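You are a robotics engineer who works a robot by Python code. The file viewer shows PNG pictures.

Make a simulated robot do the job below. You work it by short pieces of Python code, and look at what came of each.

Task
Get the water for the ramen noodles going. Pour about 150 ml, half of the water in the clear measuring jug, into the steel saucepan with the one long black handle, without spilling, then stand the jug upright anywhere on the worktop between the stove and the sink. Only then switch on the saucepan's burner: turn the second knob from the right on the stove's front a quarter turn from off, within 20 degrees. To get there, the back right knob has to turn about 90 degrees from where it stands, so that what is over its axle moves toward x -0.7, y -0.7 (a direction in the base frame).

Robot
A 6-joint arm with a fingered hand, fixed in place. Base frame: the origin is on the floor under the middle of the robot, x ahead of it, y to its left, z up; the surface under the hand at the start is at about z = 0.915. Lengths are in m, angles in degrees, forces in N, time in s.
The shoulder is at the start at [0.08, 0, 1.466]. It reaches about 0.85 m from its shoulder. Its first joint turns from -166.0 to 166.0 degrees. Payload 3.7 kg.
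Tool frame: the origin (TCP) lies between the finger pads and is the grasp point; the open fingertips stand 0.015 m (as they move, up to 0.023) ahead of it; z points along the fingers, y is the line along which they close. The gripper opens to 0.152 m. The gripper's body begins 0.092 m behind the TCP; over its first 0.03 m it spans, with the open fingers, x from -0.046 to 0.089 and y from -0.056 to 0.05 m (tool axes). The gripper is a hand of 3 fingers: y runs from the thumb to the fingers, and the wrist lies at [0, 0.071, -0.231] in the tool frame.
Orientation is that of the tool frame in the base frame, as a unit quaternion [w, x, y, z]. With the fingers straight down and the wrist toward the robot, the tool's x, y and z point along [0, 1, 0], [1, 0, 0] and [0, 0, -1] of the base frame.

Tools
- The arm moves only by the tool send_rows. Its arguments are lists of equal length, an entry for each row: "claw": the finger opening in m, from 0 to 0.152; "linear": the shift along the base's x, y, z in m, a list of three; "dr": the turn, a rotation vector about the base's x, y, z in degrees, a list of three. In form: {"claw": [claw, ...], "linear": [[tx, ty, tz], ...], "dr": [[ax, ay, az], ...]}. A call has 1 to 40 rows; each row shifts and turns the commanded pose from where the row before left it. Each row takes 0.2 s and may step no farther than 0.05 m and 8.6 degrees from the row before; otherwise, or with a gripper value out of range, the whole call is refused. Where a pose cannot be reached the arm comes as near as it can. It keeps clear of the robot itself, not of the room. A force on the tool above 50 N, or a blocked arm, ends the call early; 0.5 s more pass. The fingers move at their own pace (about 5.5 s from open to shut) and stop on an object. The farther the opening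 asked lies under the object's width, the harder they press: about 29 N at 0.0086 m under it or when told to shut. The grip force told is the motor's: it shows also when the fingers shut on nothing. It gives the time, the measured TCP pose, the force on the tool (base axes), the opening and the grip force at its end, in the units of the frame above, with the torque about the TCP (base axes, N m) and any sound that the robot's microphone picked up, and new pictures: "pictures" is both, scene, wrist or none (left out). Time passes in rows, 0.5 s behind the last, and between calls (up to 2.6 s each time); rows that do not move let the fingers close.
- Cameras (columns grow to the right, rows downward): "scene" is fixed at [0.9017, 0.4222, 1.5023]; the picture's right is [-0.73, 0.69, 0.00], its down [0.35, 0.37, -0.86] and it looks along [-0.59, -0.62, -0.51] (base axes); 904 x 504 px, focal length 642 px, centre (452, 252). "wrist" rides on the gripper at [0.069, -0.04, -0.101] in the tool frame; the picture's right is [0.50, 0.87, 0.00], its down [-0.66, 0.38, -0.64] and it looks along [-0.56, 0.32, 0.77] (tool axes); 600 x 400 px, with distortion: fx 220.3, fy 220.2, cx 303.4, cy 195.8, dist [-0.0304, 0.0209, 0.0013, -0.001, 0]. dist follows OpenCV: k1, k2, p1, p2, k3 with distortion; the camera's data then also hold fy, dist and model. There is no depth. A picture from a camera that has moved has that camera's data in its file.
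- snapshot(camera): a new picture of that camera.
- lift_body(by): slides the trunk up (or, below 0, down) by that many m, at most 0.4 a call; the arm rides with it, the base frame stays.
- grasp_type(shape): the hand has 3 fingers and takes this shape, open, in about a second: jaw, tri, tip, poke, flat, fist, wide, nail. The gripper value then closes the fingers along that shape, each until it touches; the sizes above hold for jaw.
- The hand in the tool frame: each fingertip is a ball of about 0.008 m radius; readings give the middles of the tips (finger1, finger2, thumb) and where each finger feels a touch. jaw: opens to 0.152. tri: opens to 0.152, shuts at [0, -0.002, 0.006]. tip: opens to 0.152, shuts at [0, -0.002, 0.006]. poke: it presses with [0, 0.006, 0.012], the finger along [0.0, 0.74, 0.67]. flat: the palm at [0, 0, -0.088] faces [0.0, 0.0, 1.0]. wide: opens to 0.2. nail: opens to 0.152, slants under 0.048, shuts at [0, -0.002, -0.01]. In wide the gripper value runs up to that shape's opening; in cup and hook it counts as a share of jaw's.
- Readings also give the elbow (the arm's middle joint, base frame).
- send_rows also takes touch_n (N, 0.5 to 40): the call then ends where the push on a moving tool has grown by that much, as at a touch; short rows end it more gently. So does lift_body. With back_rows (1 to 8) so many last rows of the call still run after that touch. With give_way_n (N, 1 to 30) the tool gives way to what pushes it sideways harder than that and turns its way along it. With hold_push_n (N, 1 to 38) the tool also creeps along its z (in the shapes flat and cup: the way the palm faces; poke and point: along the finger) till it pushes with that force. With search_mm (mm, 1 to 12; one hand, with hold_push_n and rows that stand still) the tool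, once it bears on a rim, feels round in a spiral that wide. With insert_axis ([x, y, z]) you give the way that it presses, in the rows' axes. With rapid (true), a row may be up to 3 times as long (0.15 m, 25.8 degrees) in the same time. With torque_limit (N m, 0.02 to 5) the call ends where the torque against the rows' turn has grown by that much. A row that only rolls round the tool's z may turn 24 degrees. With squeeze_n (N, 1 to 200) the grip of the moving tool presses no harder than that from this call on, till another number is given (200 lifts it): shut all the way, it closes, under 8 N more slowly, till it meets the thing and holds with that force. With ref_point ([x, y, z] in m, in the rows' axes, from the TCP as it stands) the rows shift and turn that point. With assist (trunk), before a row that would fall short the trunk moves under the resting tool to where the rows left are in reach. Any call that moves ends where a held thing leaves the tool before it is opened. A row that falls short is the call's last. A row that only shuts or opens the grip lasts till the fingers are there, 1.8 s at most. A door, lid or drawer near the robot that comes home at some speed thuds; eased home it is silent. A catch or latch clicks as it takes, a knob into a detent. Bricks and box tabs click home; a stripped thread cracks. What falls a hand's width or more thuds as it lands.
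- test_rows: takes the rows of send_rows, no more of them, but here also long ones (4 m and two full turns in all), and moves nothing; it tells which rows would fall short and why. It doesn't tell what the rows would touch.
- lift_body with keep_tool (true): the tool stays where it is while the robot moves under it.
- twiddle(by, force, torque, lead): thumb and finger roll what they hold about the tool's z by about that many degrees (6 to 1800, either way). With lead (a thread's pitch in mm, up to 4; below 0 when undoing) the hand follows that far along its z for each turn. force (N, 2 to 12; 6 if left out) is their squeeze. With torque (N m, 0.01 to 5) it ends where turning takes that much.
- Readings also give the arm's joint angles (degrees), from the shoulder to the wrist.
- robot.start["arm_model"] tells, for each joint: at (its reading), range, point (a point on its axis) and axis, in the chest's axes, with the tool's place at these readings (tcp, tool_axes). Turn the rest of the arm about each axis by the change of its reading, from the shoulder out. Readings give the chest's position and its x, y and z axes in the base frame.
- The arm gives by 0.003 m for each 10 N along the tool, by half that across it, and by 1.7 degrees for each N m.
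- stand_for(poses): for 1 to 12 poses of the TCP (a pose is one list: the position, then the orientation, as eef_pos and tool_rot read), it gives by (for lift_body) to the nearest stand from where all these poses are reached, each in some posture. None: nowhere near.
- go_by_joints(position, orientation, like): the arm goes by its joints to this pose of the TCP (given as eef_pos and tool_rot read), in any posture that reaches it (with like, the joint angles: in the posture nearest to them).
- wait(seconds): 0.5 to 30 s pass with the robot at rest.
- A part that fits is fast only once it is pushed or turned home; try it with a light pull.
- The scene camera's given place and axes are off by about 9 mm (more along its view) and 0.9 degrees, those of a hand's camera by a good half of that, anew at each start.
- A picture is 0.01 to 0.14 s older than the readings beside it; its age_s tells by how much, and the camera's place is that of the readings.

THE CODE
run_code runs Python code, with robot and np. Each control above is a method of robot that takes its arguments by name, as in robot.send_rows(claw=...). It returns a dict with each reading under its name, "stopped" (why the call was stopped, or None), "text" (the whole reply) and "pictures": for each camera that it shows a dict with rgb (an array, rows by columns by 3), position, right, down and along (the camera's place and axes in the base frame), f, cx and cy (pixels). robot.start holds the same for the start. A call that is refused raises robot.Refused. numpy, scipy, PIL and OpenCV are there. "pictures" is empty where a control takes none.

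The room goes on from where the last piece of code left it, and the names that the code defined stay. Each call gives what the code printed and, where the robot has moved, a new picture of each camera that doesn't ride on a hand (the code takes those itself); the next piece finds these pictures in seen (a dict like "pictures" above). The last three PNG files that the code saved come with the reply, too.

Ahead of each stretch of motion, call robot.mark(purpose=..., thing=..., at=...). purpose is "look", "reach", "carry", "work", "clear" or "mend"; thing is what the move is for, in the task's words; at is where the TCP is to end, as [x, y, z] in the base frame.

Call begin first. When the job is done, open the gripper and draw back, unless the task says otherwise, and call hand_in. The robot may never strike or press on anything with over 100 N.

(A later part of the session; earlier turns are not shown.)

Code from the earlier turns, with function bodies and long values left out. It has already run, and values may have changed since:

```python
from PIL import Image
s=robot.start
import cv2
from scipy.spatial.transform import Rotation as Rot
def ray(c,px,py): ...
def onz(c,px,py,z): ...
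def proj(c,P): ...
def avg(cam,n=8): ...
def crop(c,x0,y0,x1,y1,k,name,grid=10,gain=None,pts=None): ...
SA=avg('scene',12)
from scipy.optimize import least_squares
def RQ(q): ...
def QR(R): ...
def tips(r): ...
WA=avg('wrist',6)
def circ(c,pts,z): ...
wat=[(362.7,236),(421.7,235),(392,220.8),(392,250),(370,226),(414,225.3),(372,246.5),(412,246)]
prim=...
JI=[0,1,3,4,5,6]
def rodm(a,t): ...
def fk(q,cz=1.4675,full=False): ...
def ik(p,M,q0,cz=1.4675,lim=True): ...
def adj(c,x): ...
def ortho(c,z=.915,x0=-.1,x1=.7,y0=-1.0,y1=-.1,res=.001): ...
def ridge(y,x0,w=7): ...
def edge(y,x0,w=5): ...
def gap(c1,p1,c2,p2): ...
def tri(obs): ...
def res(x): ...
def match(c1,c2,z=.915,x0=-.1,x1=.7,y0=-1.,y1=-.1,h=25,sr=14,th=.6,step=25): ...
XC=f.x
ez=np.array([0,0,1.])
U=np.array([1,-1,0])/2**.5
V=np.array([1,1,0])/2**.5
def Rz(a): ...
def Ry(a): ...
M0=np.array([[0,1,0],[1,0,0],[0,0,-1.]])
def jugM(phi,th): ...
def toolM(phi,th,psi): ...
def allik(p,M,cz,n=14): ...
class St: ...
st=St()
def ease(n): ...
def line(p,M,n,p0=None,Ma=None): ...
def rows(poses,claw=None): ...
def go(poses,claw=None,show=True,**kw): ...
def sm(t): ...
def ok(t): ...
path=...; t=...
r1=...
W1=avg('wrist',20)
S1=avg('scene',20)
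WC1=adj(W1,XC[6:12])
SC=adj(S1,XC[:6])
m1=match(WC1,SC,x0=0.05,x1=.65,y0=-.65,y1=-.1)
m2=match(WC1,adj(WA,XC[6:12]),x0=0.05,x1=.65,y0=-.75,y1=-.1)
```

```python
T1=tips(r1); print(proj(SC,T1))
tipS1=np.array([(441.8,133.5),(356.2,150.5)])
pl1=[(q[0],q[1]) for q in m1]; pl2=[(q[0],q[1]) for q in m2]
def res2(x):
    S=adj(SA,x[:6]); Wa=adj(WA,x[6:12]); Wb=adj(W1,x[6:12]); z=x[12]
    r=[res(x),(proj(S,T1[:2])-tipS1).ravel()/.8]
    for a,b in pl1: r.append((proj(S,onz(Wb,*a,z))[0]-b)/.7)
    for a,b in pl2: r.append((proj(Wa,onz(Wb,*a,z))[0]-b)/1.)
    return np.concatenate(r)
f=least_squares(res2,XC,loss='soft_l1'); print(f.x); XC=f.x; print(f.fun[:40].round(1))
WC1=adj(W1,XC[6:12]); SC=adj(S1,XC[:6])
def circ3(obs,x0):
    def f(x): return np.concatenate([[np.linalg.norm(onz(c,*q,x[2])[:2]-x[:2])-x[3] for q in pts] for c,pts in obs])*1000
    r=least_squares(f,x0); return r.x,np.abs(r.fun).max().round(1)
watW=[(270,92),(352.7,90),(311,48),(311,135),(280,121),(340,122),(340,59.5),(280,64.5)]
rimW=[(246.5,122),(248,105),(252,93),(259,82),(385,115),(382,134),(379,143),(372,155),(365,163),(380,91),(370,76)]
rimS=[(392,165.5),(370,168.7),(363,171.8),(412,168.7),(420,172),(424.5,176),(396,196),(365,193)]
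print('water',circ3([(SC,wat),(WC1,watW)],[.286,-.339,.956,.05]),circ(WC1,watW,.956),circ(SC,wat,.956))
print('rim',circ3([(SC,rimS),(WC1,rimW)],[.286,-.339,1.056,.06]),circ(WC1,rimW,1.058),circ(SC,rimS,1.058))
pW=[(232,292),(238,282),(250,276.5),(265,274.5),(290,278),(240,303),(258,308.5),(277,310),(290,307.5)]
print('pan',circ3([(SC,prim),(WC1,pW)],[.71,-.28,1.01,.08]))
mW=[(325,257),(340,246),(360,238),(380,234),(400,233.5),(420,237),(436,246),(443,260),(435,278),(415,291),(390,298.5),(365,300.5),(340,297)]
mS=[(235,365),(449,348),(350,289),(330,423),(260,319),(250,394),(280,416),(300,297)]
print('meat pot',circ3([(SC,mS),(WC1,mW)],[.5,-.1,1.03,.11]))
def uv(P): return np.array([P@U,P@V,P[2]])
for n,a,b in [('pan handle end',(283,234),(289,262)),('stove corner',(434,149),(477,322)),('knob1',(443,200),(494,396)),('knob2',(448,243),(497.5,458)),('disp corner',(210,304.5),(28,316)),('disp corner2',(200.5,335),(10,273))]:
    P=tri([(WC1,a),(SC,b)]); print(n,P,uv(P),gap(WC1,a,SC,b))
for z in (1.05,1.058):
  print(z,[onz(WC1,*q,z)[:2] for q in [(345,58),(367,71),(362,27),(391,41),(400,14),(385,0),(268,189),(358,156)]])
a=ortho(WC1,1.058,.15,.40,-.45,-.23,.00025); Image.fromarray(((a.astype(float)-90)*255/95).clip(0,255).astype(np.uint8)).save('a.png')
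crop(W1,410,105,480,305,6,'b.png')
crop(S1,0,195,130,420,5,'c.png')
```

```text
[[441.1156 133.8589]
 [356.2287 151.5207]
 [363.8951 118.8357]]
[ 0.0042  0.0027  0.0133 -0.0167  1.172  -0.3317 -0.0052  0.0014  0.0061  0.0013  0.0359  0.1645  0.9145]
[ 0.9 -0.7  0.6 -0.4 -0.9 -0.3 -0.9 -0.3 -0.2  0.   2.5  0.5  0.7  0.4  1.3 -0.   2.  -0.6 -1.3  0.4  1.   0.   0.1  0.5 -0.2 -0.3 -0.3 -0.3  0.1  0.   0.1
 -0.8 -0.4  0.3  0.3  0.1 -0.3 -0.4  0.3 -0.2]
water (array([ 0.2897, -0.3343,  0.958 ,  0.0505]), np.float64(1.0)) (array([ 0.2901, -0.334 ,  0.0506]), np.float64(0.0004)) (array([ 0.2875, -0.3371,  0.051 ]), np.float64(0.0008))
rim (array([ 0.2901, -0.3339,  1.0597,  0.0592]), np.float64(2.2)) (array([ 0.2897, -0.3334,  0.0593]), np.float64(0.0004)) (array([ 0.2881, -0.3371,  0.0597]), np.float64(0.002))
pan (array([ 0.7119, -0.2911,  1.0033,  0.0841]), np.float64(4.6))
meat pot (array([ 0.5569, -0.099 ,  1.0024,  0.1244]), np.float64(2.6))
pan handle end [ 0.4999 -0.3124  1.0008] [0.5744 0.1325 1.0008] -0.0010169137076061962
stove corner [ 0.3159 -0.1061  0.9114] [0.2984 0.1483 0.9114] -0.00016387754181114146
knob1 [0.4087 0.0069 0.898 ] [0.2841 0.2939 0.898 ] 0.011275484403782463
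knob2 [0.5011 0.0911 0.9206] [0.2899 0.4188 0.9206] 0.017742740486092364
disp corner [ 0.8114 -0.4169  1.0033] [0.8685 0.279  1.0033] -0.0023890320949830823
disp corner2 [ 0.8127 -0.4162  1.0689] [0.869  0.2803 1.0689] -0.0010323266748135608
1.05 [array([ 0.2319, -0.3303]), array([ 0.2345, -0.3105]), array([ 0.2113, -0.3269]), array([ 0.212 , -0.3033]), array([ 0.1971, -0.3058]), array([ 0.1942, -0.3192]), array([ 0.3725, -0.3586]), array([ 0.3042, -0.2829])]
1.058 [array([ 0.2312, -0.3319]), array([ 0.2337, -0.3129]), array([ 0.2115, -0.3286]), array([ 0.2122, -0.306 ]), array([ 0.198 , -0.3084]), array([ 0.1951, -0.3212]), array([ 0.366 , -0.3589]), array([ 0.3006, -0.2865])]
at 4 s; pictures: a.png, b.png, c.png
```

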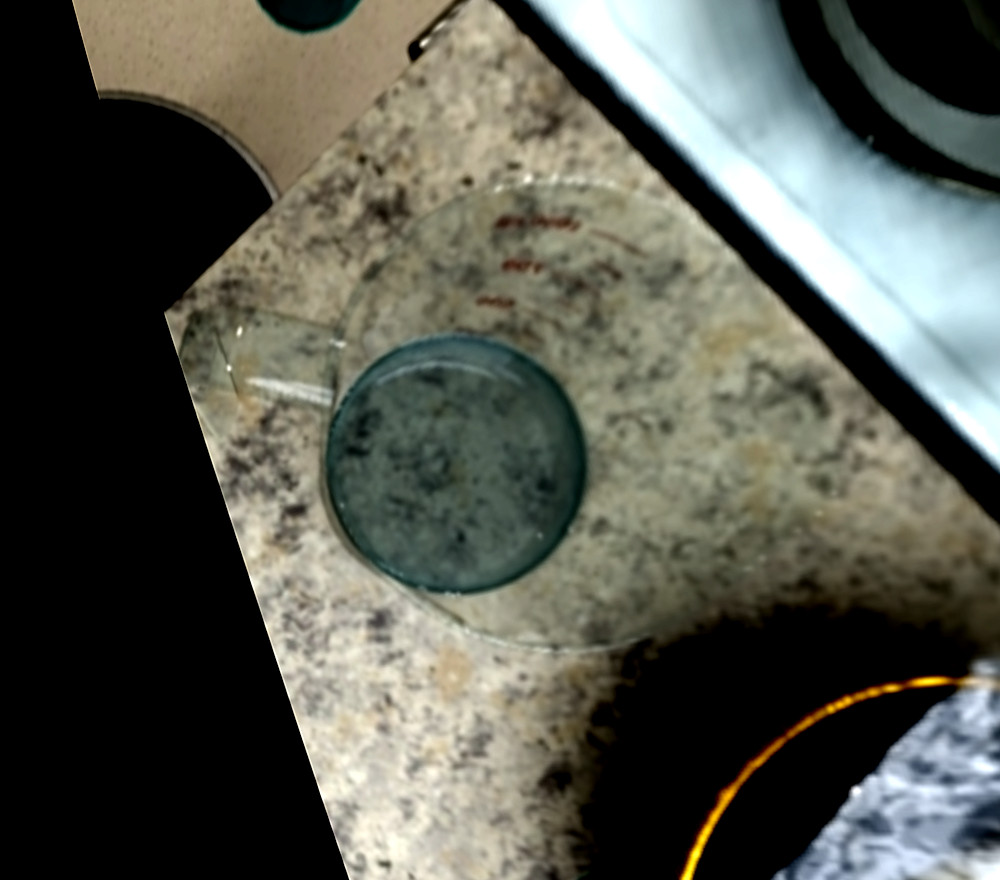

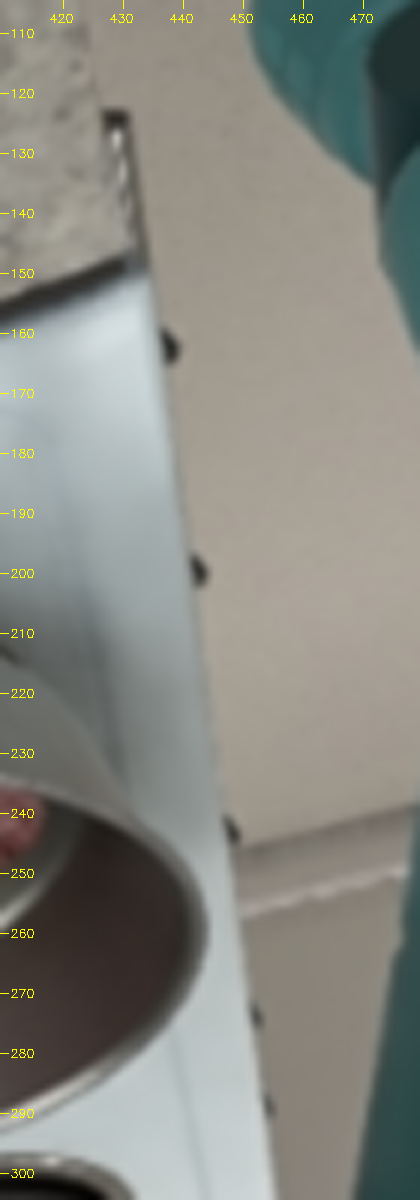

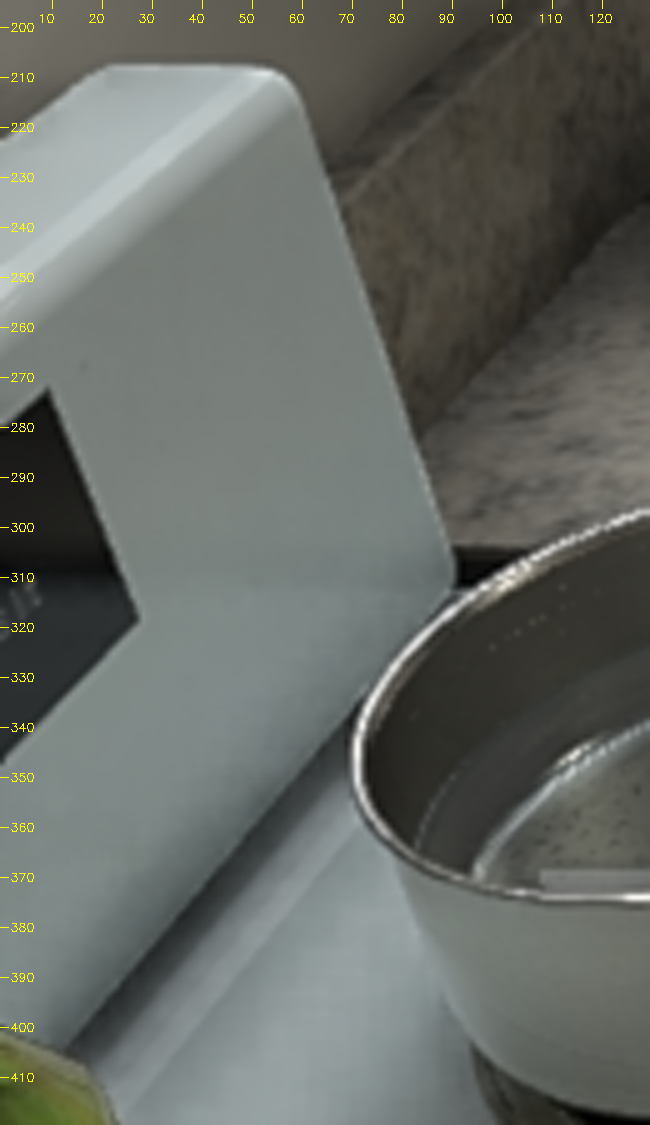

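```python
a=W1['rgb']; t=(a[...,1]-a[...,0])/(a.mean(2)+5); c=dict(WC1); c['rgb']=np.repeat(((cv2.GaussianBlur(t,(0,0),.8)+.06)*255/.08)[...,None],3,2).clip(0,255)
o=ortho(c,1.06,.17,.41,-.454,-.214,.00025).copy()
for ang in range(0,360,10):
    cv2.circle(o,(int(480+236*np.cos(np.radians(ang))),int(480-236*np.sin(np.radians(ang)))),2,(255,0,0),-1)
Image.fromarray(o).save('a.png')
# analytic IK (spherical wrist)
def ikall(p,M,cz):
    out=[]
    az=-np.degrees(np.arctan2(p[1],p[0]-.08))
    q,e=ik(p,M,[az,50,0,50,-40,-60,0],cz,lim=False)
    if e>.5: q,e=ik(p,M,[az,50,0,50,40,-60,100],cz,lim=False)
    if e>.5: return None
    q=(q+180)%360-180
    if q[5]>0: q[4]+=180;q[6]+=180;q[5]*=-1; q=(q+180)%360-180
    return q[JI].round(0)
J=np.array([.290,-.334,1.04]); PAN=np.array([.712,-.290,1.005]); LIP=np.array([.076,0,.02])
for psi in [24,60,96,144,150,216]: print('grasp',psi,ikall(J,toolM(-12.5,0,psi),1.475))
for psi in [24,96,146,216]:
    for phi in [70,85,100,170,185]:
        for cz in (1.47,1.35):
            o=[]
            for th in [55,75]:
                lip=PAN+[-.015,0,.045]; p=lip-jugM(phi,th)@LIP
                o.append(ikall(p,toolM(phi,th,psi),cz))
            if o[0] is not None or o[1] is not None: print(psi,phi,cz,*o)
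def onplane(c,px,py,n,d):
    r=ray(c,px,py); o=c['position']; return o+r*(d-o@n)/(r@n)
print('panel top',uv(onplane(SC,58,212,U,.869)),'base',uv(onplane(SC,91,312,U,.869)))
print('backsplash',uv(onz(SC,120,252,.915)),'sill',uv(onplane(SC,13,120,U,.93)),uv(onplane(SC,20,141,U,.93)))
for n,a,b in [('knob1',(438,162),(494,388)),('knob2',(443,200),(497.5,449)),('sheet',(230,250),(160,239)),('sheet',(231,199),(216,257))]:
    P=tri([(WC1,a),(SC,b)]); print(n,P,uv(P),gap(WC1,a,SC,b))
```

```text
grasp 24 [  49.   25.   92.  -46. -130.  -87.]
grasp 60 [  47.   18.  103.  -43. -111. -115.]
grasp 96 [  50.   12.  113.  -28.  -94. -144.]
grasp 144 [ 60.  10. 116.   7. -87. 171.]
grasp 150 [ 61.  10. 116.  12. -88. 165.]
grasp 216 [  68.   20.  102.   45. -114.  110.]
24 100 1.35 [  13.   60.   31.  -92.  -52. -109.] None
24 170 1.47 [ 33.  56.  13. 118. -44.  36.] None
24 170 1.35 [ 33.  47.  59.  74. -40.  93.] [ 34.  38.  62. 112. -41.  55.]
24 185 1.35 [ 36.  55.  42.  88. -56.  77.] [ 39.  48.  43. 114. -62.  54.]
96 85 1.35 [ 16.  62.  40. -36. -52. 152.] [ 10.  58.  36. -65. -47. 164.]
96 100 1.47 [ 19.  55.  28. -28. -26. 143.] [  13.   50.   27.  -81.  -25. -177.]
96 100 1.35 [ 19.  55.  56. -15. -52. 127.] [ 13.  46.  61. -39. -41. 133.]
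96 170 1.35 [ 35.  65.  32.  58. -79.  36.] [ 37.  48.  58.  69. -75.  27.]
96 185 1.35 None [ 40.  63.  26.  75. -87.   5.]
146 100 1.35 [ 20.  71.  29.  -6. -72.  84.] [ 13.  57.  50. -26. -70.  87.]
146 170 1.47 None [ 34.  47.  44.  38. -67. -12.]
146 170 1.35 [ 31.  78.  13.  27. -81.   1.] [ 34.  50.  65.  35. -86.   2.]
146 185 1.35 None [ 37.  58.  48.  42. -90. -17.]
216 170 1.47 None [ 26.  40.  59. -14. -55. -33.]
216 170 1.35 [ 24.  63.  46. -17. -84. -41.] [ 26.  45.  76. -12. -76. -38.]
216 185 1.47 None [ 30.  42.  55.   3. -51. -57.]
216 185 1.35 [ 26.  63.  47.  -9. -81. -57.] [ 30.  46.  72.   3. -73. -56.]
panel top [0.869  0.1617 1.0911] base [0.869  0.1624 0.926 ]
backsplash [ 0.9163 -0.0282  0.915 ] sill [0.93   0.1022 1.1977] [0.93   0.1027 1.1682]
knob1 [ 0.3551 -0.0322  0.8536] [0.2738 0.2284 0.8536] 0.0005341468176385736
knob2 [0.4368 0.0488 0.855 ] [0.2743 0.3433 0.855 ] 0.0003834863377141748
sheet [ 0.613  -0.4135  1.012 ] [0.7259 0.1411 1.012 ] -0.07549476186222606
sheet [ 0.5324 -0.4321  0.9496] [0.6821 0.0709 0.9496] -0.06358355232300285
at 4 s; pictures: a.png
```

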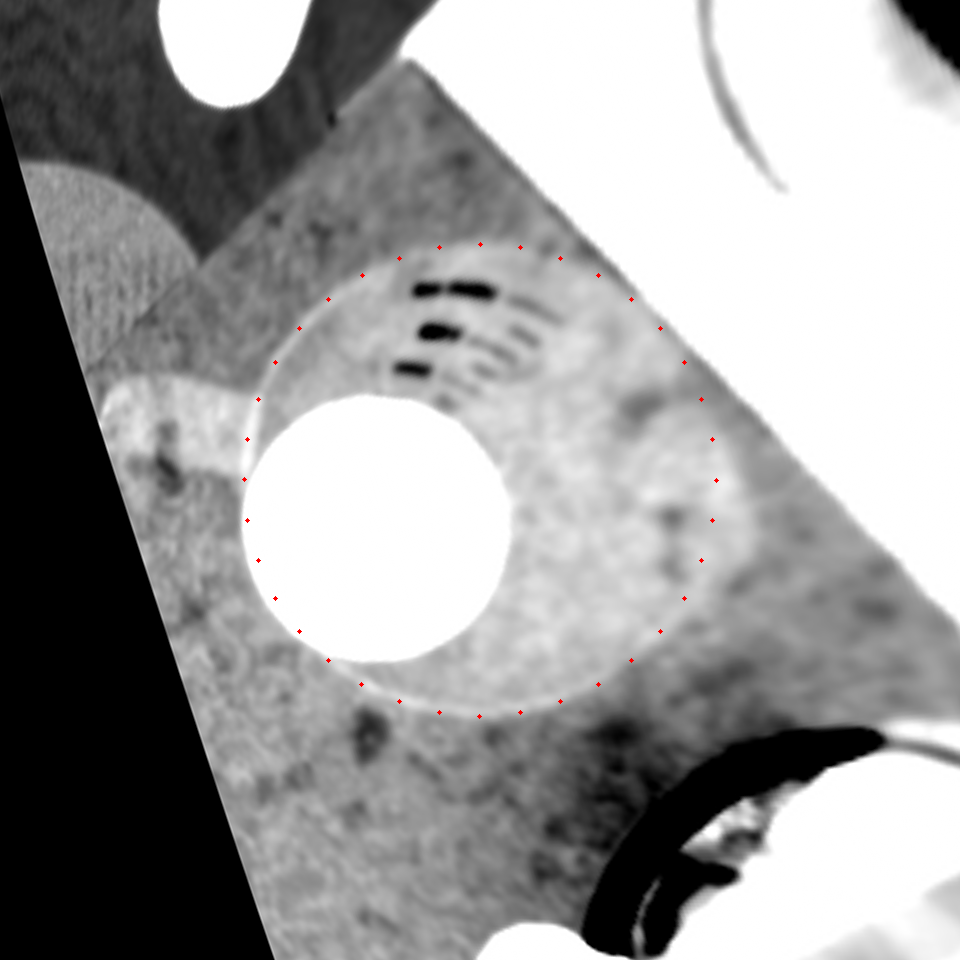

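```python
JC=np.array([.290,-.334,1.060]); PH0=-12.5; LIPJ=np.array([.071,0,0])
def grip(psi,al,beta,depth):
    ax=np.cross(ez,Rz(beta)[:,0]); return np.array([0,0,-depth]),rodm(ax,np.radians(al))@Rz(psi)@M0
def toolpose(jp,jM,G): return jp+jM@G[0],jM@G[1]
an=np.radians(np.arange(0,360,10))
JP=np.array([[(.059+.010*z/.145)*np.cos(a),(.059+.010*z/.145)*np.sin(a),z] for z in np.linspace(-.145,0,16) for a in an]+[[-.097,y,z] for y in(-.01,.01) for z in np.linspace(-.11,0,6)]+[[.071,0,0]])
PR=PAN+.085*np.stack([np.cos(an),np.sin(an),0*an],1)
def clear(jp,jM):
    P=jp+JP@jM.T
    pan=np.linalg.norm(P[:,None]-PR[None],axis=2).min()
    du=.869-P@U; dz=P[:,2]-1.097; pnl=np.where((du<0)&(dz<0),np.maximum(du,dz),np.hypot(du.clip(0),dz.clip(0))).min()
    return round(pan,3),round(pnl,3),round(P[:,2].min(),3)
for psi,al,be in [(27,10,120),(27,13,120),(27,16,120),(27,13,100),(27,13,140),(30,13,120),(30,13,150),(148,0,0)]:
    G=grip(psi,al,be,.024)
    print(psi,al,be,'grasp',ikall(*toolpose(JC,jugM(PH0,0),G),1.475))
for psi,al,be in [(28,14,125),(148,0,0)]:
    G=grip(psi,al,be,.024)
    for phi in (80,90,100):
        for cz in (1.4,1.33,1.26):
            o=[]
            for th in (55,76):
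                lip=PAN+[-.018,-.008,.045]; jM=jugM(phi,th); jp=lip-jM@LIPJ
                o+= [ikall(*toolpose(jp,jM,G),cz),np.array(clear(jp,jM))]
            print(psi,phi,cz,*o)
```

```text
27 10 120 grasp [  46.   18.  102.  -48. -124.  -83.]
27 13 120 grasp [  45.   17.  104.  -48. -122.  -81.]
27 16 120 grasp [  44.   15.  106.  -49. -120.  -79.]
27 13 100 grasp [  43.   18.  100.  -53. -123.  -82.]
27 13 140 grasp [  48.   16.  106.  -43. -122.  -82.]
30 13 120 grasp [  45.   16.  105.  -49. -120.  -84.]
30 13 150 grasp [  49.   16.  107.  -41. -121.  -85.]
148 0 0 grasp [ 61.  10. 116.  10. -86. 167.]
28 80 1.4 None [0.013 0.033 0.985] None [0.044 0.036 1.036]
28 80 1.33 [  14.   61.   37.  -81.  -60. -115.] [0.013 0.033 0.985] None [0.044 0.036 1.036]
28 80 1.26 [  14.   64.   46.  -74.  -62. -129.] [0.013 0.033 0.985] [  10.   61.   41. -101.  -60. -117.] [0.044 0.036 1.036]
28 90 1.4 [  16.   53.   39.  -83.  -47. -110.] [0.012 0.015 0.985] [  12.   56.   19. -119.  -58.  -84.] [0.043 0.02  1.036]
28 90 1.33 [  16.   54.   53.  -71.  -50. -128.] [0.012 0.015 0.985] [  12.   50.   48. -103.  -49. -111.] [0.043 0.02  1.036]
28 90 1.26 [  16.   58.   59.  -63.  -54. -141.] [0.012 0.015 0.985] [  12.   52.   59.  -92.  -48. -128.] [0.043 0.02  1.036]
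28 100 1.4 [  18.   48.   51.  -72.  -36. -122.] [0.011 0.001 0.985] [  14.   43.   46. -114.  -40.  -94.] [0.043 0.009 1.036]
28 100 1.33 [  18.   50.   61.  -58.  -42. -141.] [0.011 0.001 0.985] [  14.   43.   62.  -95.  -36. -118.] [0.043 0.009 1.036]
28 100 1.26 [  18.   55.   67.  -49.  -48. -153.] [0.011 0.001 0.985] [  14.   46.   71.  -79.  -37. -138.] [0.043 0.009 1.036]
148 80 1.4 None [0.013 0.033 0.985] None [0.044 0.036 1.036]
148 80 1.33 None [0.013 0.033 0.985] None [0.044 0.036 1.036]
148 80 1.26 None [0.013 0.033 0.985] None [0.044 0.036 1.036]
148 90 1.4 None [0.012 0.015 0.985] None [0.043 0.02  1.036]
148 90 1.33 None [0.012 0.015 0.985] [ 13.  67.  31. -34. -68. 100.] [0.043 0.02  1.036]
148 90 1.26 None [0.012 0.015 0.985] [ 13.  70.  39. -32. -78.  94.] [0.043 0.02  1.036]
148 100 1.4 None [0.011 0.001 0.985] [ 14.  56.  40. -29. -61.  90.] [0.043 0.009 1.036]
148 100 1.33 [ 21.  73.  28.  -6. -74.  82.] [0.011 0.001 0.985] [ 14.  57.  51. -26. -73.  84.] [0.043 0.009 1.036]
148 100 1.26 [ 21.  78.  31.  -6. -82.  81.] [0.011 0.001 0.985] [ 14.  62.  56. -25. -81.  79.] [0.043 0.009 1.036]
at 4 s; pictures: none, as the robot has not moved
```

```python
zs=np.linspace(-.1415,0,284); rs=.0572+(.0572-.0505)/.102*zs
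def vol(th,h):
    # water below level h (height over the rim's centre); jug tilted th toward its +x
    t=np.radians(th); x0=(zs*np.cos(t)-h)/max(np.sin(t),1e-6); c=np.clip(x0/rs,-1,1)
    return np.trapezoid(rs**2*(np.arccos(c)-c*np.sqrt(1-c*c)),zs)*1e6
for th in range(52,80,2): print(th,[round(vol(th,-r*np.sin(np.radians(th)))) for r in (.070,.0572)])
for psi,al,be in [(148,0,0),(148,8,60),(148,8,90),(148,12,30),(148,12,60),(148,12,90),(148,15,60)]:
    G=grip(psi,al,be,.024); p,M=toolpose(JC,jugM(PH0,0),G)
    print(psi,al,be,'grasp',ikall(p,M,1.467),ikall(p+[0,0,.06],M,1.467),ikall(p,M,1.4))
    for phi in (85,92):
        for cz in (1.33,):
            o=[]
            for th,h in ((57,.055),(73,.04)):
                lip=PAN+[-.022,-.008,h]; jM=jugM(phi,th); jp=lip-jM@LIPJ
                o+= [ikall(*toolpose(jp,jM,G),cz),np.array(clear(jp,jM))]
            print('   ',phi,cz,*o)
for i in range(3):
    r=robot.wait(seconds=1.5); print(r['t'],r['wrist_force'],r['torque'])
print(r['text'])
```

```text
52 [425, 564]
54 [378, 520]
56 [332, 475]
58 [287, 430]
60 [245, 385]
62 [206, 342]
64 [170, 301]
66 [136, 261]
68 [105, 224]
70 [78, 188]
72 [54, 155]
74 [34, 123]
76 [18, 95]
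78 [6, 69]
148 0 0 grasp [ 61.  10. 117.  10. -88. 167.] [  61.   16.  123.   10. -101.  170.] [  61.   17.  124.   10. -102.  170.]
    85 1.33 None [0.025 0.026 0.999] None [0.035 0.029 1.024]
    92 1.33 [ 19.  75.  24. -12. -73.  92.] [0.024 0.014 0.999] [ 14.  64.  39. -29. -72.  95.] [0.034 0.019 1.024]
148 8 60 grasp [ 55.   9. 118.   1. -86. 167.] [ 55.  15. 125.   1. -99. 167.] [  55.   16.  126.    1. -101.  167.]
    85 1.33 [ 18.  65.  43. -15. -77.  92.] [0.025 0.026 0.999] [ 13.  60.  44. -33. -70.  96.] [0.035 0.029 1.024]
    92 1.33 [ 19.  62.  50. -11. -79.  83.] [0.024 0.014 0.999] [ 14.  55.  55. -27. -72.  85.] [0.034 0.019 1.024]
148 8 90 grasp [ 56.   6. 120.   3. -82. 166.] [ 57.  12. 128.   3. -95. 167.] [ 57.  13. 128.   3. -97. 167.]
    85 1.33 [ 20.  66.  44. -10. -79.  90.] [0.025 0.026 0.999] [ 14.  59.  47. -28. -73.  93.] [0.035 0.029 1.024]
    92 1.33 [ 21.  63.  49.  -6. -81.  82.] [0.024 0.014 0.999] [ 15.  55.  57. -22. -75.  83.] [0.034 0.019 1.024]
148 12 30 grasp [ 52.  12. 114.  -4. -91. 167.] [  52.   18.  121.   -4. -103.  166.] [  52.   19.  121.   -4. -105.  166.]
    85 1.33 [ 17.  64.  41. -23. -73.  94.] [0.025 0.026 0.999] [ 12.  60.  38. -41. -66. 101.] [0.035 0.029 1.024]
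    92 1.33 [ 18.  60.  50. -18. -75.  85.] [0.024 0.014 0.999] [ 13.  54.  52. -35. -67.  89.] [0.034 0.019 1.024]
148 12 60 grasp [ 52.   8. 118.  -4. -85. 167.] [ 52.  14. 125.  -4. -98. 166.] [ 52.  15. 126.  -4. -99. 166.]
    85 1.33 [ 18.  61.  51. -15. -78.  88.] [0.025 0.026 0.999] [ 13.  55.  51. -32. -70.  91.] [0.035 0.029 1.024]
    92 1.33 [ 20.  58.  57. -10. -79.  80.] [0.024 0.014 0.999] [ 15.  51.  60. -26. -70.  81.] [0.034 0.019 1.024]
148 12 90 grasp [ 54.   4. 122.  -0. -79. 166.] [ 54.  10. 129.  -0. -92. 166.] [ 54.  11. 130.  -0. -94. 166.]
    85 1.33 [ 20.  62.  53.  -8. -81.  86.] [0.025 0.026 0.999] [ 15.  56.  56. -24. -74.  87.] [0.035 0.029 1.024]
    92 1.33 [ 22.  60.  56.  -3. -82.  78.] [0.024 0.014 0.999] [ 16.  52.  63. -19. -75.  78.] [0.034 0.019 1.024]
148 15 60 grasp [ 50.   8. 118.  -8. -84. 167.] [ 50.  14. 125.  -8. -97. 165.] [ 50.  14. 126.  -8. -98. 165.]
    85 1.33 [ 19.  58.  56. -14. -77.  85.] [0.025 0.026 0.999] [ 14.  53.  56. -32. -69.  88.] [0.035 0.029 1.024]
    92 1.33 [ 20.  56.  61.  -9. -78.  77.] [0.024 0.014 0.999] [ 15.  49.  64. -25. -69.  78.] [0.034 0.019 1.024]
6.0 [-1.6, 0.1, -0.5] [0.03, 0.01, 0.0]
7.5 [0.0, -0.5, 0.3] [0.0, 0.01, -0.02]
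9.0 [-0.9, -0.4, 0.1] [0.01, -0.02, 0.02]
t: 9.0
eef_pos: [0.2873, -0.3407, 1.1432]
tool_rot: [0.001, 0.104, 0.995, 0.0]
wrist_force: [-0.9, -0.4, 0.1]
mean force: [-0.13, 0.12, 0.1]
torque: [0.01, -0.02, 0.02]
width: 0.152
grasp_force: 0.0
shape: jaw
fingertips: [[0.0733, 0.0421, 0.0056], [-0.073, 0.0423, 0.006], [-0.0003, -0.0838, 0.0062]]
joint angles: [50.8, 25.5, 0.0, 121.7, -33.5, -115.1, -152.1]
elbow: [0.1927, -0.1403, 1.172]
trunk travel left (down, up): [-0.827, 0.013]
chest position: [-0.0008, -0.001, 1.4675]
chest axes: [[1.0, 0.0, 0.0], [0.0, 1.0, 0.0001], [0.0, -0.0001, 1.0]]
at 9 s; pictures: scene
```

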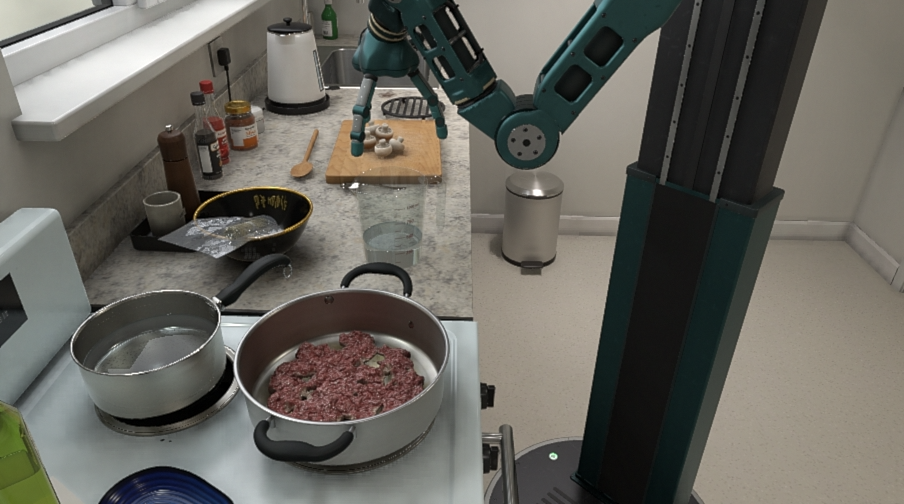

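```python
G=grip(148,8,80,.022); pg,Mg=toolpose(JC,jugM(PH0,0),G)
pg=pg-(Mg@np.array([0,0,.006]))*[1,1,0]
q0=np.array(r['joint angles']); FT=np.array(r['fingertips'])
for zh in (1.12,1.14):
    ph=np.r_[pg[:2],zh]; qh,e=ik(ph,Mg,[56,15,0,125,3,-100,167]); print(qh,e)
    for a in np.linspace(0,1,11):
        p,M=fk(q0+(qh-q0)*a); T=p+FT@M.T; print(round(a,1),p,T[:,2].min().round(3),(T@U).max().round(3))
```

```text
[  55.7052   16.1768    0.      129.0749    2.2061 -101.7751  167.3823] 3.0314614943796977e-13
0.0 [ 0.2861 -0.3414  1.1451] 1.139 0.49
0.1 [ 0.3384 -0.3587  1.1518] 1.124 0.553
0.2 [ 0.3742 -0.3875  1.1761] 1.142 0.602
0.3 [ 0.3848 -0.4211  1.2081] 1.154 0.617
0.4 [ 0.3691 -0.4512  1.2355] 1.162 0.603
0.5 [ 0.3338 -0.4701  1.2475] 1.164 0.615
0.6 [ 0.2917 -0.4721  1.2387] 1.16 0.594
0.7 [ 0.2575 -0.4552  1.2111] 1.149 0.548
0.8 [ 0.2434 -0.4217  1.1736] 1.136 0.531
0.9 [ 0.255  -0.3779  1.1391] 1.103 0.526
1.0 [ 0.2903 -0.3332  1.12  ] 1.102 0.525
[  55.7058   19.027     0.      130.6701    2.2493 -106.2171  167.5604] 7.575524856636791e-12
0.0 [ 0.2861 -0.3414  1.1451] 1.139 0.49
0.1 [ 0.3389 -0.3584  1.1541] 1.126 0.553
0.2 [ 0.3748 -0.3873  1.1806] 1.147 0.602
0.3 [ 0.3851 -0.4209  1.2148] 1.16 0.616
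0.4 [ 0.3689 -0.451   1.2441] 1.17 0.603
0.5 [ 0.3333 -0.4697  1.2577] 1.174 0.615
0.6 [ 0.2913 -0.4715  1.2505] 1.172 0.593
0.7 [ 0.2574 -0.4544  1.2247] 1.163 0.547
0.8 [ 0.2436 -0.4209  1.1893] 1.152 0.531
0.9 [ 0.2554 -0.3774  1.157 ] 1.122 0.525
1.0 [ 0.2903 -0.3332  1.14  ] 1.122 0.525
at 9 s; pictures: none, as the robot has not moved
```

```python
ph=np.r_[pg[:2],1.12]; qh,e=ik(ph,Mg,[56,15,0,125,3,-100,167])
robot.mark(purpose='reach',thing='clear measuring jug',at=pg.tolist())
r=robot.go_by_joints(position=ph.tolist(),orientation=QR(Rot.from_matrix(Mg)),like=qh.tolist()); print(r['text'])
st.p,st.M,st.r=ph,Mg,r; r2=r
W2=avg('wrist',12); WC2=adj(W2,XC[6:12]); S2=avg('scene',4)
def ring(jp,jM,z,rad,n=72):
    a=np.linspace(0,2*np.pi,n,endpoint=False); return jp+np.stack([rad*np.cos(a),rad*np.sin(a),z+0*a],1)@jM.T
def jugpts(jp,jM): return np.vstack([ring(jp,jM,0,.0592,36),ring(jp,jM,-.145,.049,24),jp+JP[-13:]@jM.T])
crop(WC2,0,0,600,400,3,'a.png',grid=20,pts=proj(WC2,jugpts(JC,jugM(PH0,0))))
```

```text
t: 15.6
eef_pos: [0.2905, -0.3348, 1.1203]
tool_rot: [-0.049, -0.385, 0.92, -0.048]
wrist_force: [0.6, 0.6, -0.6]
torque: [-0.03, 0.0, -0.02]
width: 0.152
grasp_force: 0.0
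shape: jaw
fingertips: [[0.0733, 0.0421, 0.0056], [-0.073, 0.0423, 0.006], [-0.0003, -0.0838, 0.0062]]
joint angles: [56.0, 16.4, 0.0, 129.1, 2.4, -102.1, 167.3]
elbow: [0.1514, -0.1077, 1.1497]
trunk travel left (down, up): [-0.827, 0.013]
chest position: [-0.0008, -0.001, 1.4675]
chest axes: [[1.0, 0.0, 0.0], [0.0, 1.0, 0.0001], [0.0, -0.0001, 1.0]]
at 16 s; pictures: scene, a.png
```

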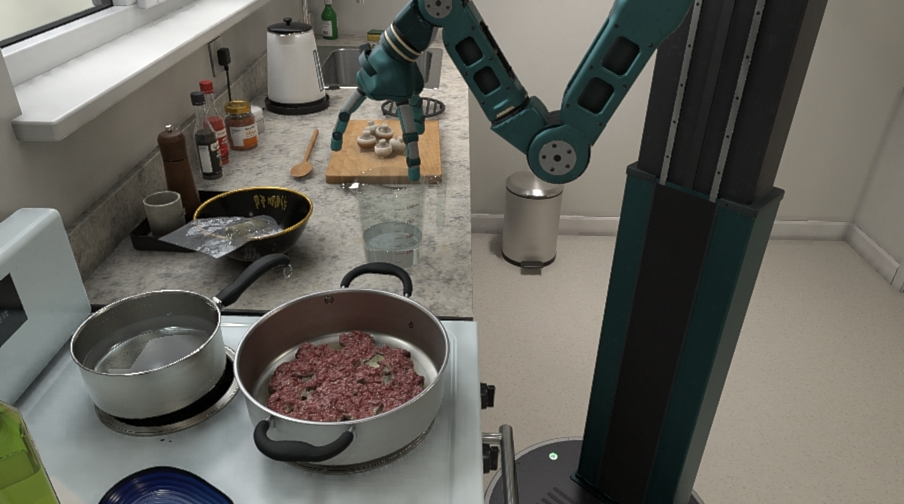

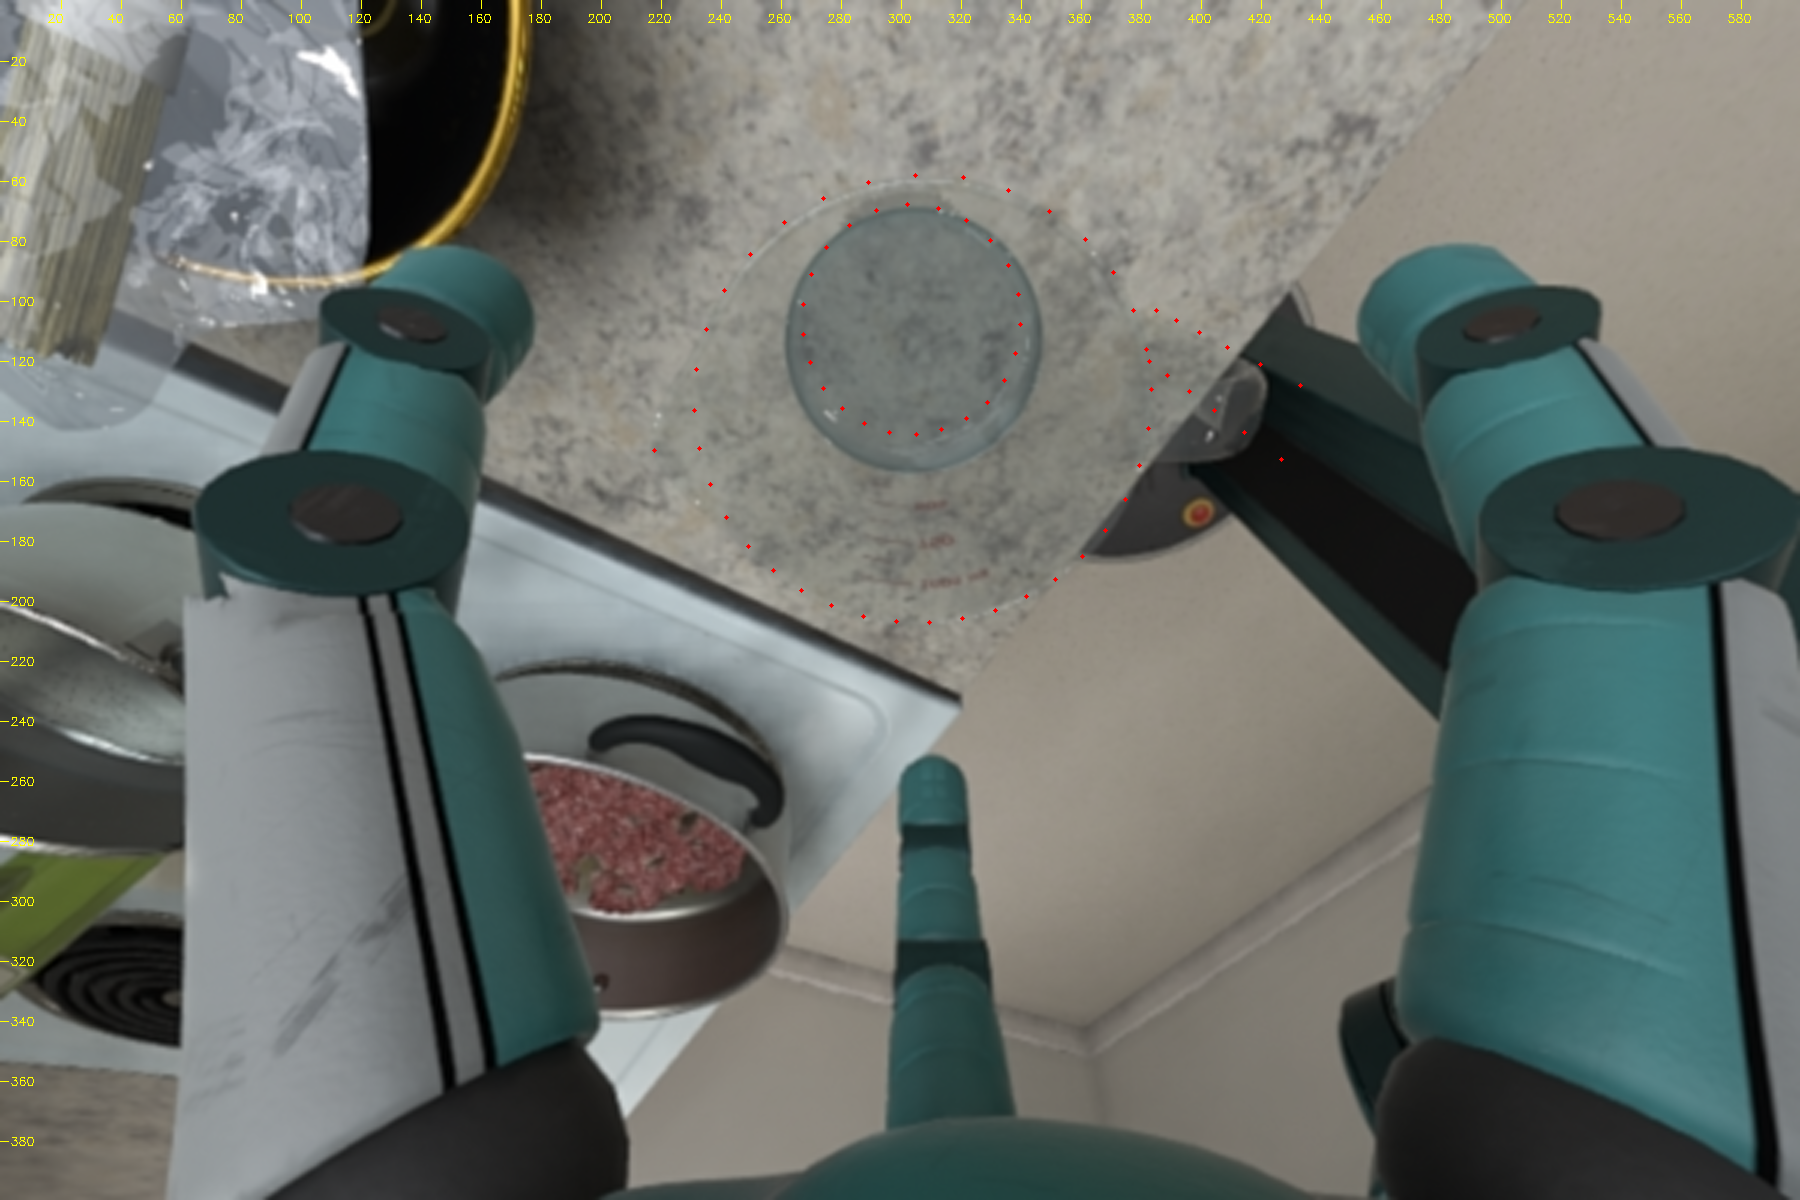

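```python
def carry(G,jp0,ph0,lip1,ph1,th1,n):
    jp1=lip1-jugM(ph1,th1)@LIPJ; out=[]
    for t in np.linspace(0,1,n+1)[1:]:
        a=sm((t-.14)/.86); jp=jp0+(jp1-jp0)*np.array([a,a,sm(t/.5)])
        jM=jugM(ph0+(ph1-ph0)*sm((t-.1)/.9),th1*sm((t-.22)/.78)); out.append((jp,jM))
    return out
G=(np.array([0,0,-.022]),G[1])
for cz,lipz,th1,ph1 in [(1.4675,1.16,50,88)]:
    q=qh
    for jp,jM in carry(G,JC,PH0,np.array([.685,-.298,lipz]),ph1,th1,36)[1::2]:
        q,e=ik(*toolpose(jp,jM,G),q,cz,lim=False); P=jp+JP@jM.T; print(jp.round(3),q[JI].round(0),round(e,1),clear(jp,jM)[1],P[P[:,2].argmin()].round(3))
for n,obs in [('sheet corner',[(WC1,(229,250)),(WC2,(25,143))]),('noodle end',[(WC1,(215,243)),(WC2,(20,120))]),('pot handle',[(WC1,(372,219)),(WC2,(235,246)),(SC,(378,267))])]:
    P=tri(obs); print(n,P,uv(P))
# top line of the pan's handle, in its vertical plane
hd=np.array([.4999,-.3124,0])-PAN*[1,1,0]; n_=np.cross(hd,ez); n_/=np.linalg.norm(n_)
for q_ in [(225,287),(245,268),(260,258),(275,253),(288,258)]: print(onplane(SC,*q_,n_,PAN@n_))
bS=[(194,215),(313,207),(262,187),(290,230),(230,191),(205,203),(300,194)]; bW=[(171,10),(165,45),(148,72),(125,89),(90,93)]
print('bowl',circ3([(SC,bS),(WC2,bW)],[.49,-.5,.99,.09]))
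```

```text
[ 0.29  -0.334  1.065] [ 56.   8. 120.   2. -85. 167.] 0.0 0.368 [ 0.338 -0.345  0.92 ]
[ 0.29  -0.334  1.078] [ 56.   9. 122.   2. -87. 167.] 0.0 0.368 [ 0.338 -0.345  0.933]
[ 0.291 -0.334  1.099] [ 56.  11. 125.   3. -92. 166.] 0.0 0.368 [ 0.339 -0.343  0.954]
[ 0.299 -0.334  1.124] [ 56.  14. 126.   5. -98. 164.] 0.0 0.363 [ 0.347 -0.341  0.979]
[ 0.314 -0.335  1.151] [  55.   19.  127.    8. -103.  162.] 0.0 0.354 [ 0.362 -0.337  1.005]
[ 0.337 -0.335  1.176] [  52.   25.  124.    9. -108.  160.] 0.0 0.341 [ 0.379 -0.333  1.029]
[ 0.366 -0.336  1.196] [  49.   31.  120.   11. -112.  155.] 0.0 0.324 [ 0.4   -0.329  1.047]
[ 0.4   -0.337  1.21 ] [  45.   36.  113.   11. -113.  150.] 0.0 0.302 [ 0.422 -0.329  1.059]
[ 0.437 -0.338  1.214] [  41.   40.  105.   10. -112.  142.] 0.0 0.276 [ 0.447 -0.332  1.062]
[ 0.476 -0.339  1.214] [  37.   44.   96.    8. -110.  134.] 0.0 0.245 [ 0.474 -0.34   1.061]
[ 0.516 -0.34   1.214] [  33.   48.   86.    6. -106.  125.] 0.0 0.211 [ 0.505 -0.352  1.062]
[ 0.555 -0.34   1.214] [  30.   51.   77.    4. -102.  116.] 0.0 0.171 [ 0.538 -0.367  1.065]
[ 0.591 -0.341  1.214] [ 27.  55.  68.   2. -97. 108.] 0.0 0.132 [ 0.572 -0.383  1.068]
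[ 0.622 -0.342  1.214] [ 25.  57.  60.  -0. -91. 101.] 0.0 0.097 [ 0.606 -0.397  1.072]
[ 0.648 -0.343  1.214] [ 24.  60.  53.  -2. -86.  95.] 0.0 0.07 [ 0.636 -0.409  1.077]
[ 0.667 -0.343  1.214] [ 23.  62.  48.  -2. -81.  91.] 0.0 0.052 [ 0.66  -0.417  1.08 ]
[ 0.679 -0.344  1.214] [ 22.  63.  44.  -3. -78.  88.] 0.0 0.042 [ 0.675 -0.422  1.083]
[ 0.683 -0.344  1.214] [ 22.  64.  42.  -3. -77.  87.] 0.0 0.039 [ 0.681 -0.423  1.084]
sheet corner [ 0.5494 -0.3917  1.0169] [0.6655 0.1115 1.0169]
noodle end [ 0.4976 -0.4082  1.0459] [0.6405 0.0632 1.0459]
pot handle [ 0.4202 -0.2004  1.0087] [0.4388 0.1554 1.0087]
[ 0.6045 -0.3014  1.0105]
[ 0.5709 -0.3049  1.0246]
[ 0.546  -0.3075  1.029 ]
[ 0.5213 -0.3101  1.026 ]
[ 0.5012 -0.3123  1.0085]
bowl (array([ 0.4491, -0.508 ,  0.9929,  0.0969]), np.float64(3.0))
at 16 s; pictures: none, as the robot has not moved
```

```python
path=line(pg+[0,.001,0],Mg,9)
cl=list(np.linspace(.152,.140,9))
path+= [path[-1]]*3; cl+=[.10]*3
print(robot.test_rows(**rows(path,cl))['text'])
robot.mark(purpose='reach',thing='clear measuring jug',at=pg.tolist())
r=go(path,cl); r3=r
W3=avg('wrist',12); WC3=adj(W3,XC[6:12]); S3=avg('scene',8); SC3=adj(S3,XC[:6])
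crop(WC3,100,0,520,340,4,'a.png',grid=20,pts=proj(WC3,jugpts(JC,jugM(PH0,0))))
crop(SC3,320,100,470,280,6,'b.png',pts=proj(SC3,jugpts(JC,jugM(PH0,0))))
```

```text
every row is in reach
fingertips at the last pose, as now bent (base frame): [[0.209, -0.355, 1.039], [0.311, -0.252, 1.02], [0.35, -0.392, 1.036]]
t: 19.1
eef_pos: [0.2903, -0.3319, 1.0384]
tool_rot: [-0.05, -0.386, 0.92, -0.045]
wrist_force: [0.4, 0.3, -0.2]
mean force: [0.61, -0.18, 0.71]
torque: [0.2, 0.05, -0.03]
width: 0.1122
grasp_force: 29.0
shape: jaw
fingertips: [[0.054, 0.0312, 0.0061], [-0.0547, 0.0306, 0.0055], [-0.0006, -0.065, 0.0069]]
touch: [[0.05, 0.0295, 0.0062], [-0.0492, 0.0297, 0.0073], [-0.0017, -0.0615, -0.0192]]
joint angles: [55.8, 7.4, 0.0, 120.1, 2.2, -84.4, 166.7]
elbow: [0.125, -0.0624, 1.1313]
joints allow a turn about the tool's z of: [0.0, -70.0]
trunk travel left (down, up): [-0.827, 0.013]
chest position: [-0.0008, -0.0009, 1.4675]
chest axes: [[1.0, 0.0, 0.0], [0.0, 1.0, 0.0001], [0.0, -0.0001, 1.0]]
err [-0.      0.0003  0.0004] [ 0.4145  0.2312 -0.0036]
at 19 s; pictures: scene, a.png, b.png
```

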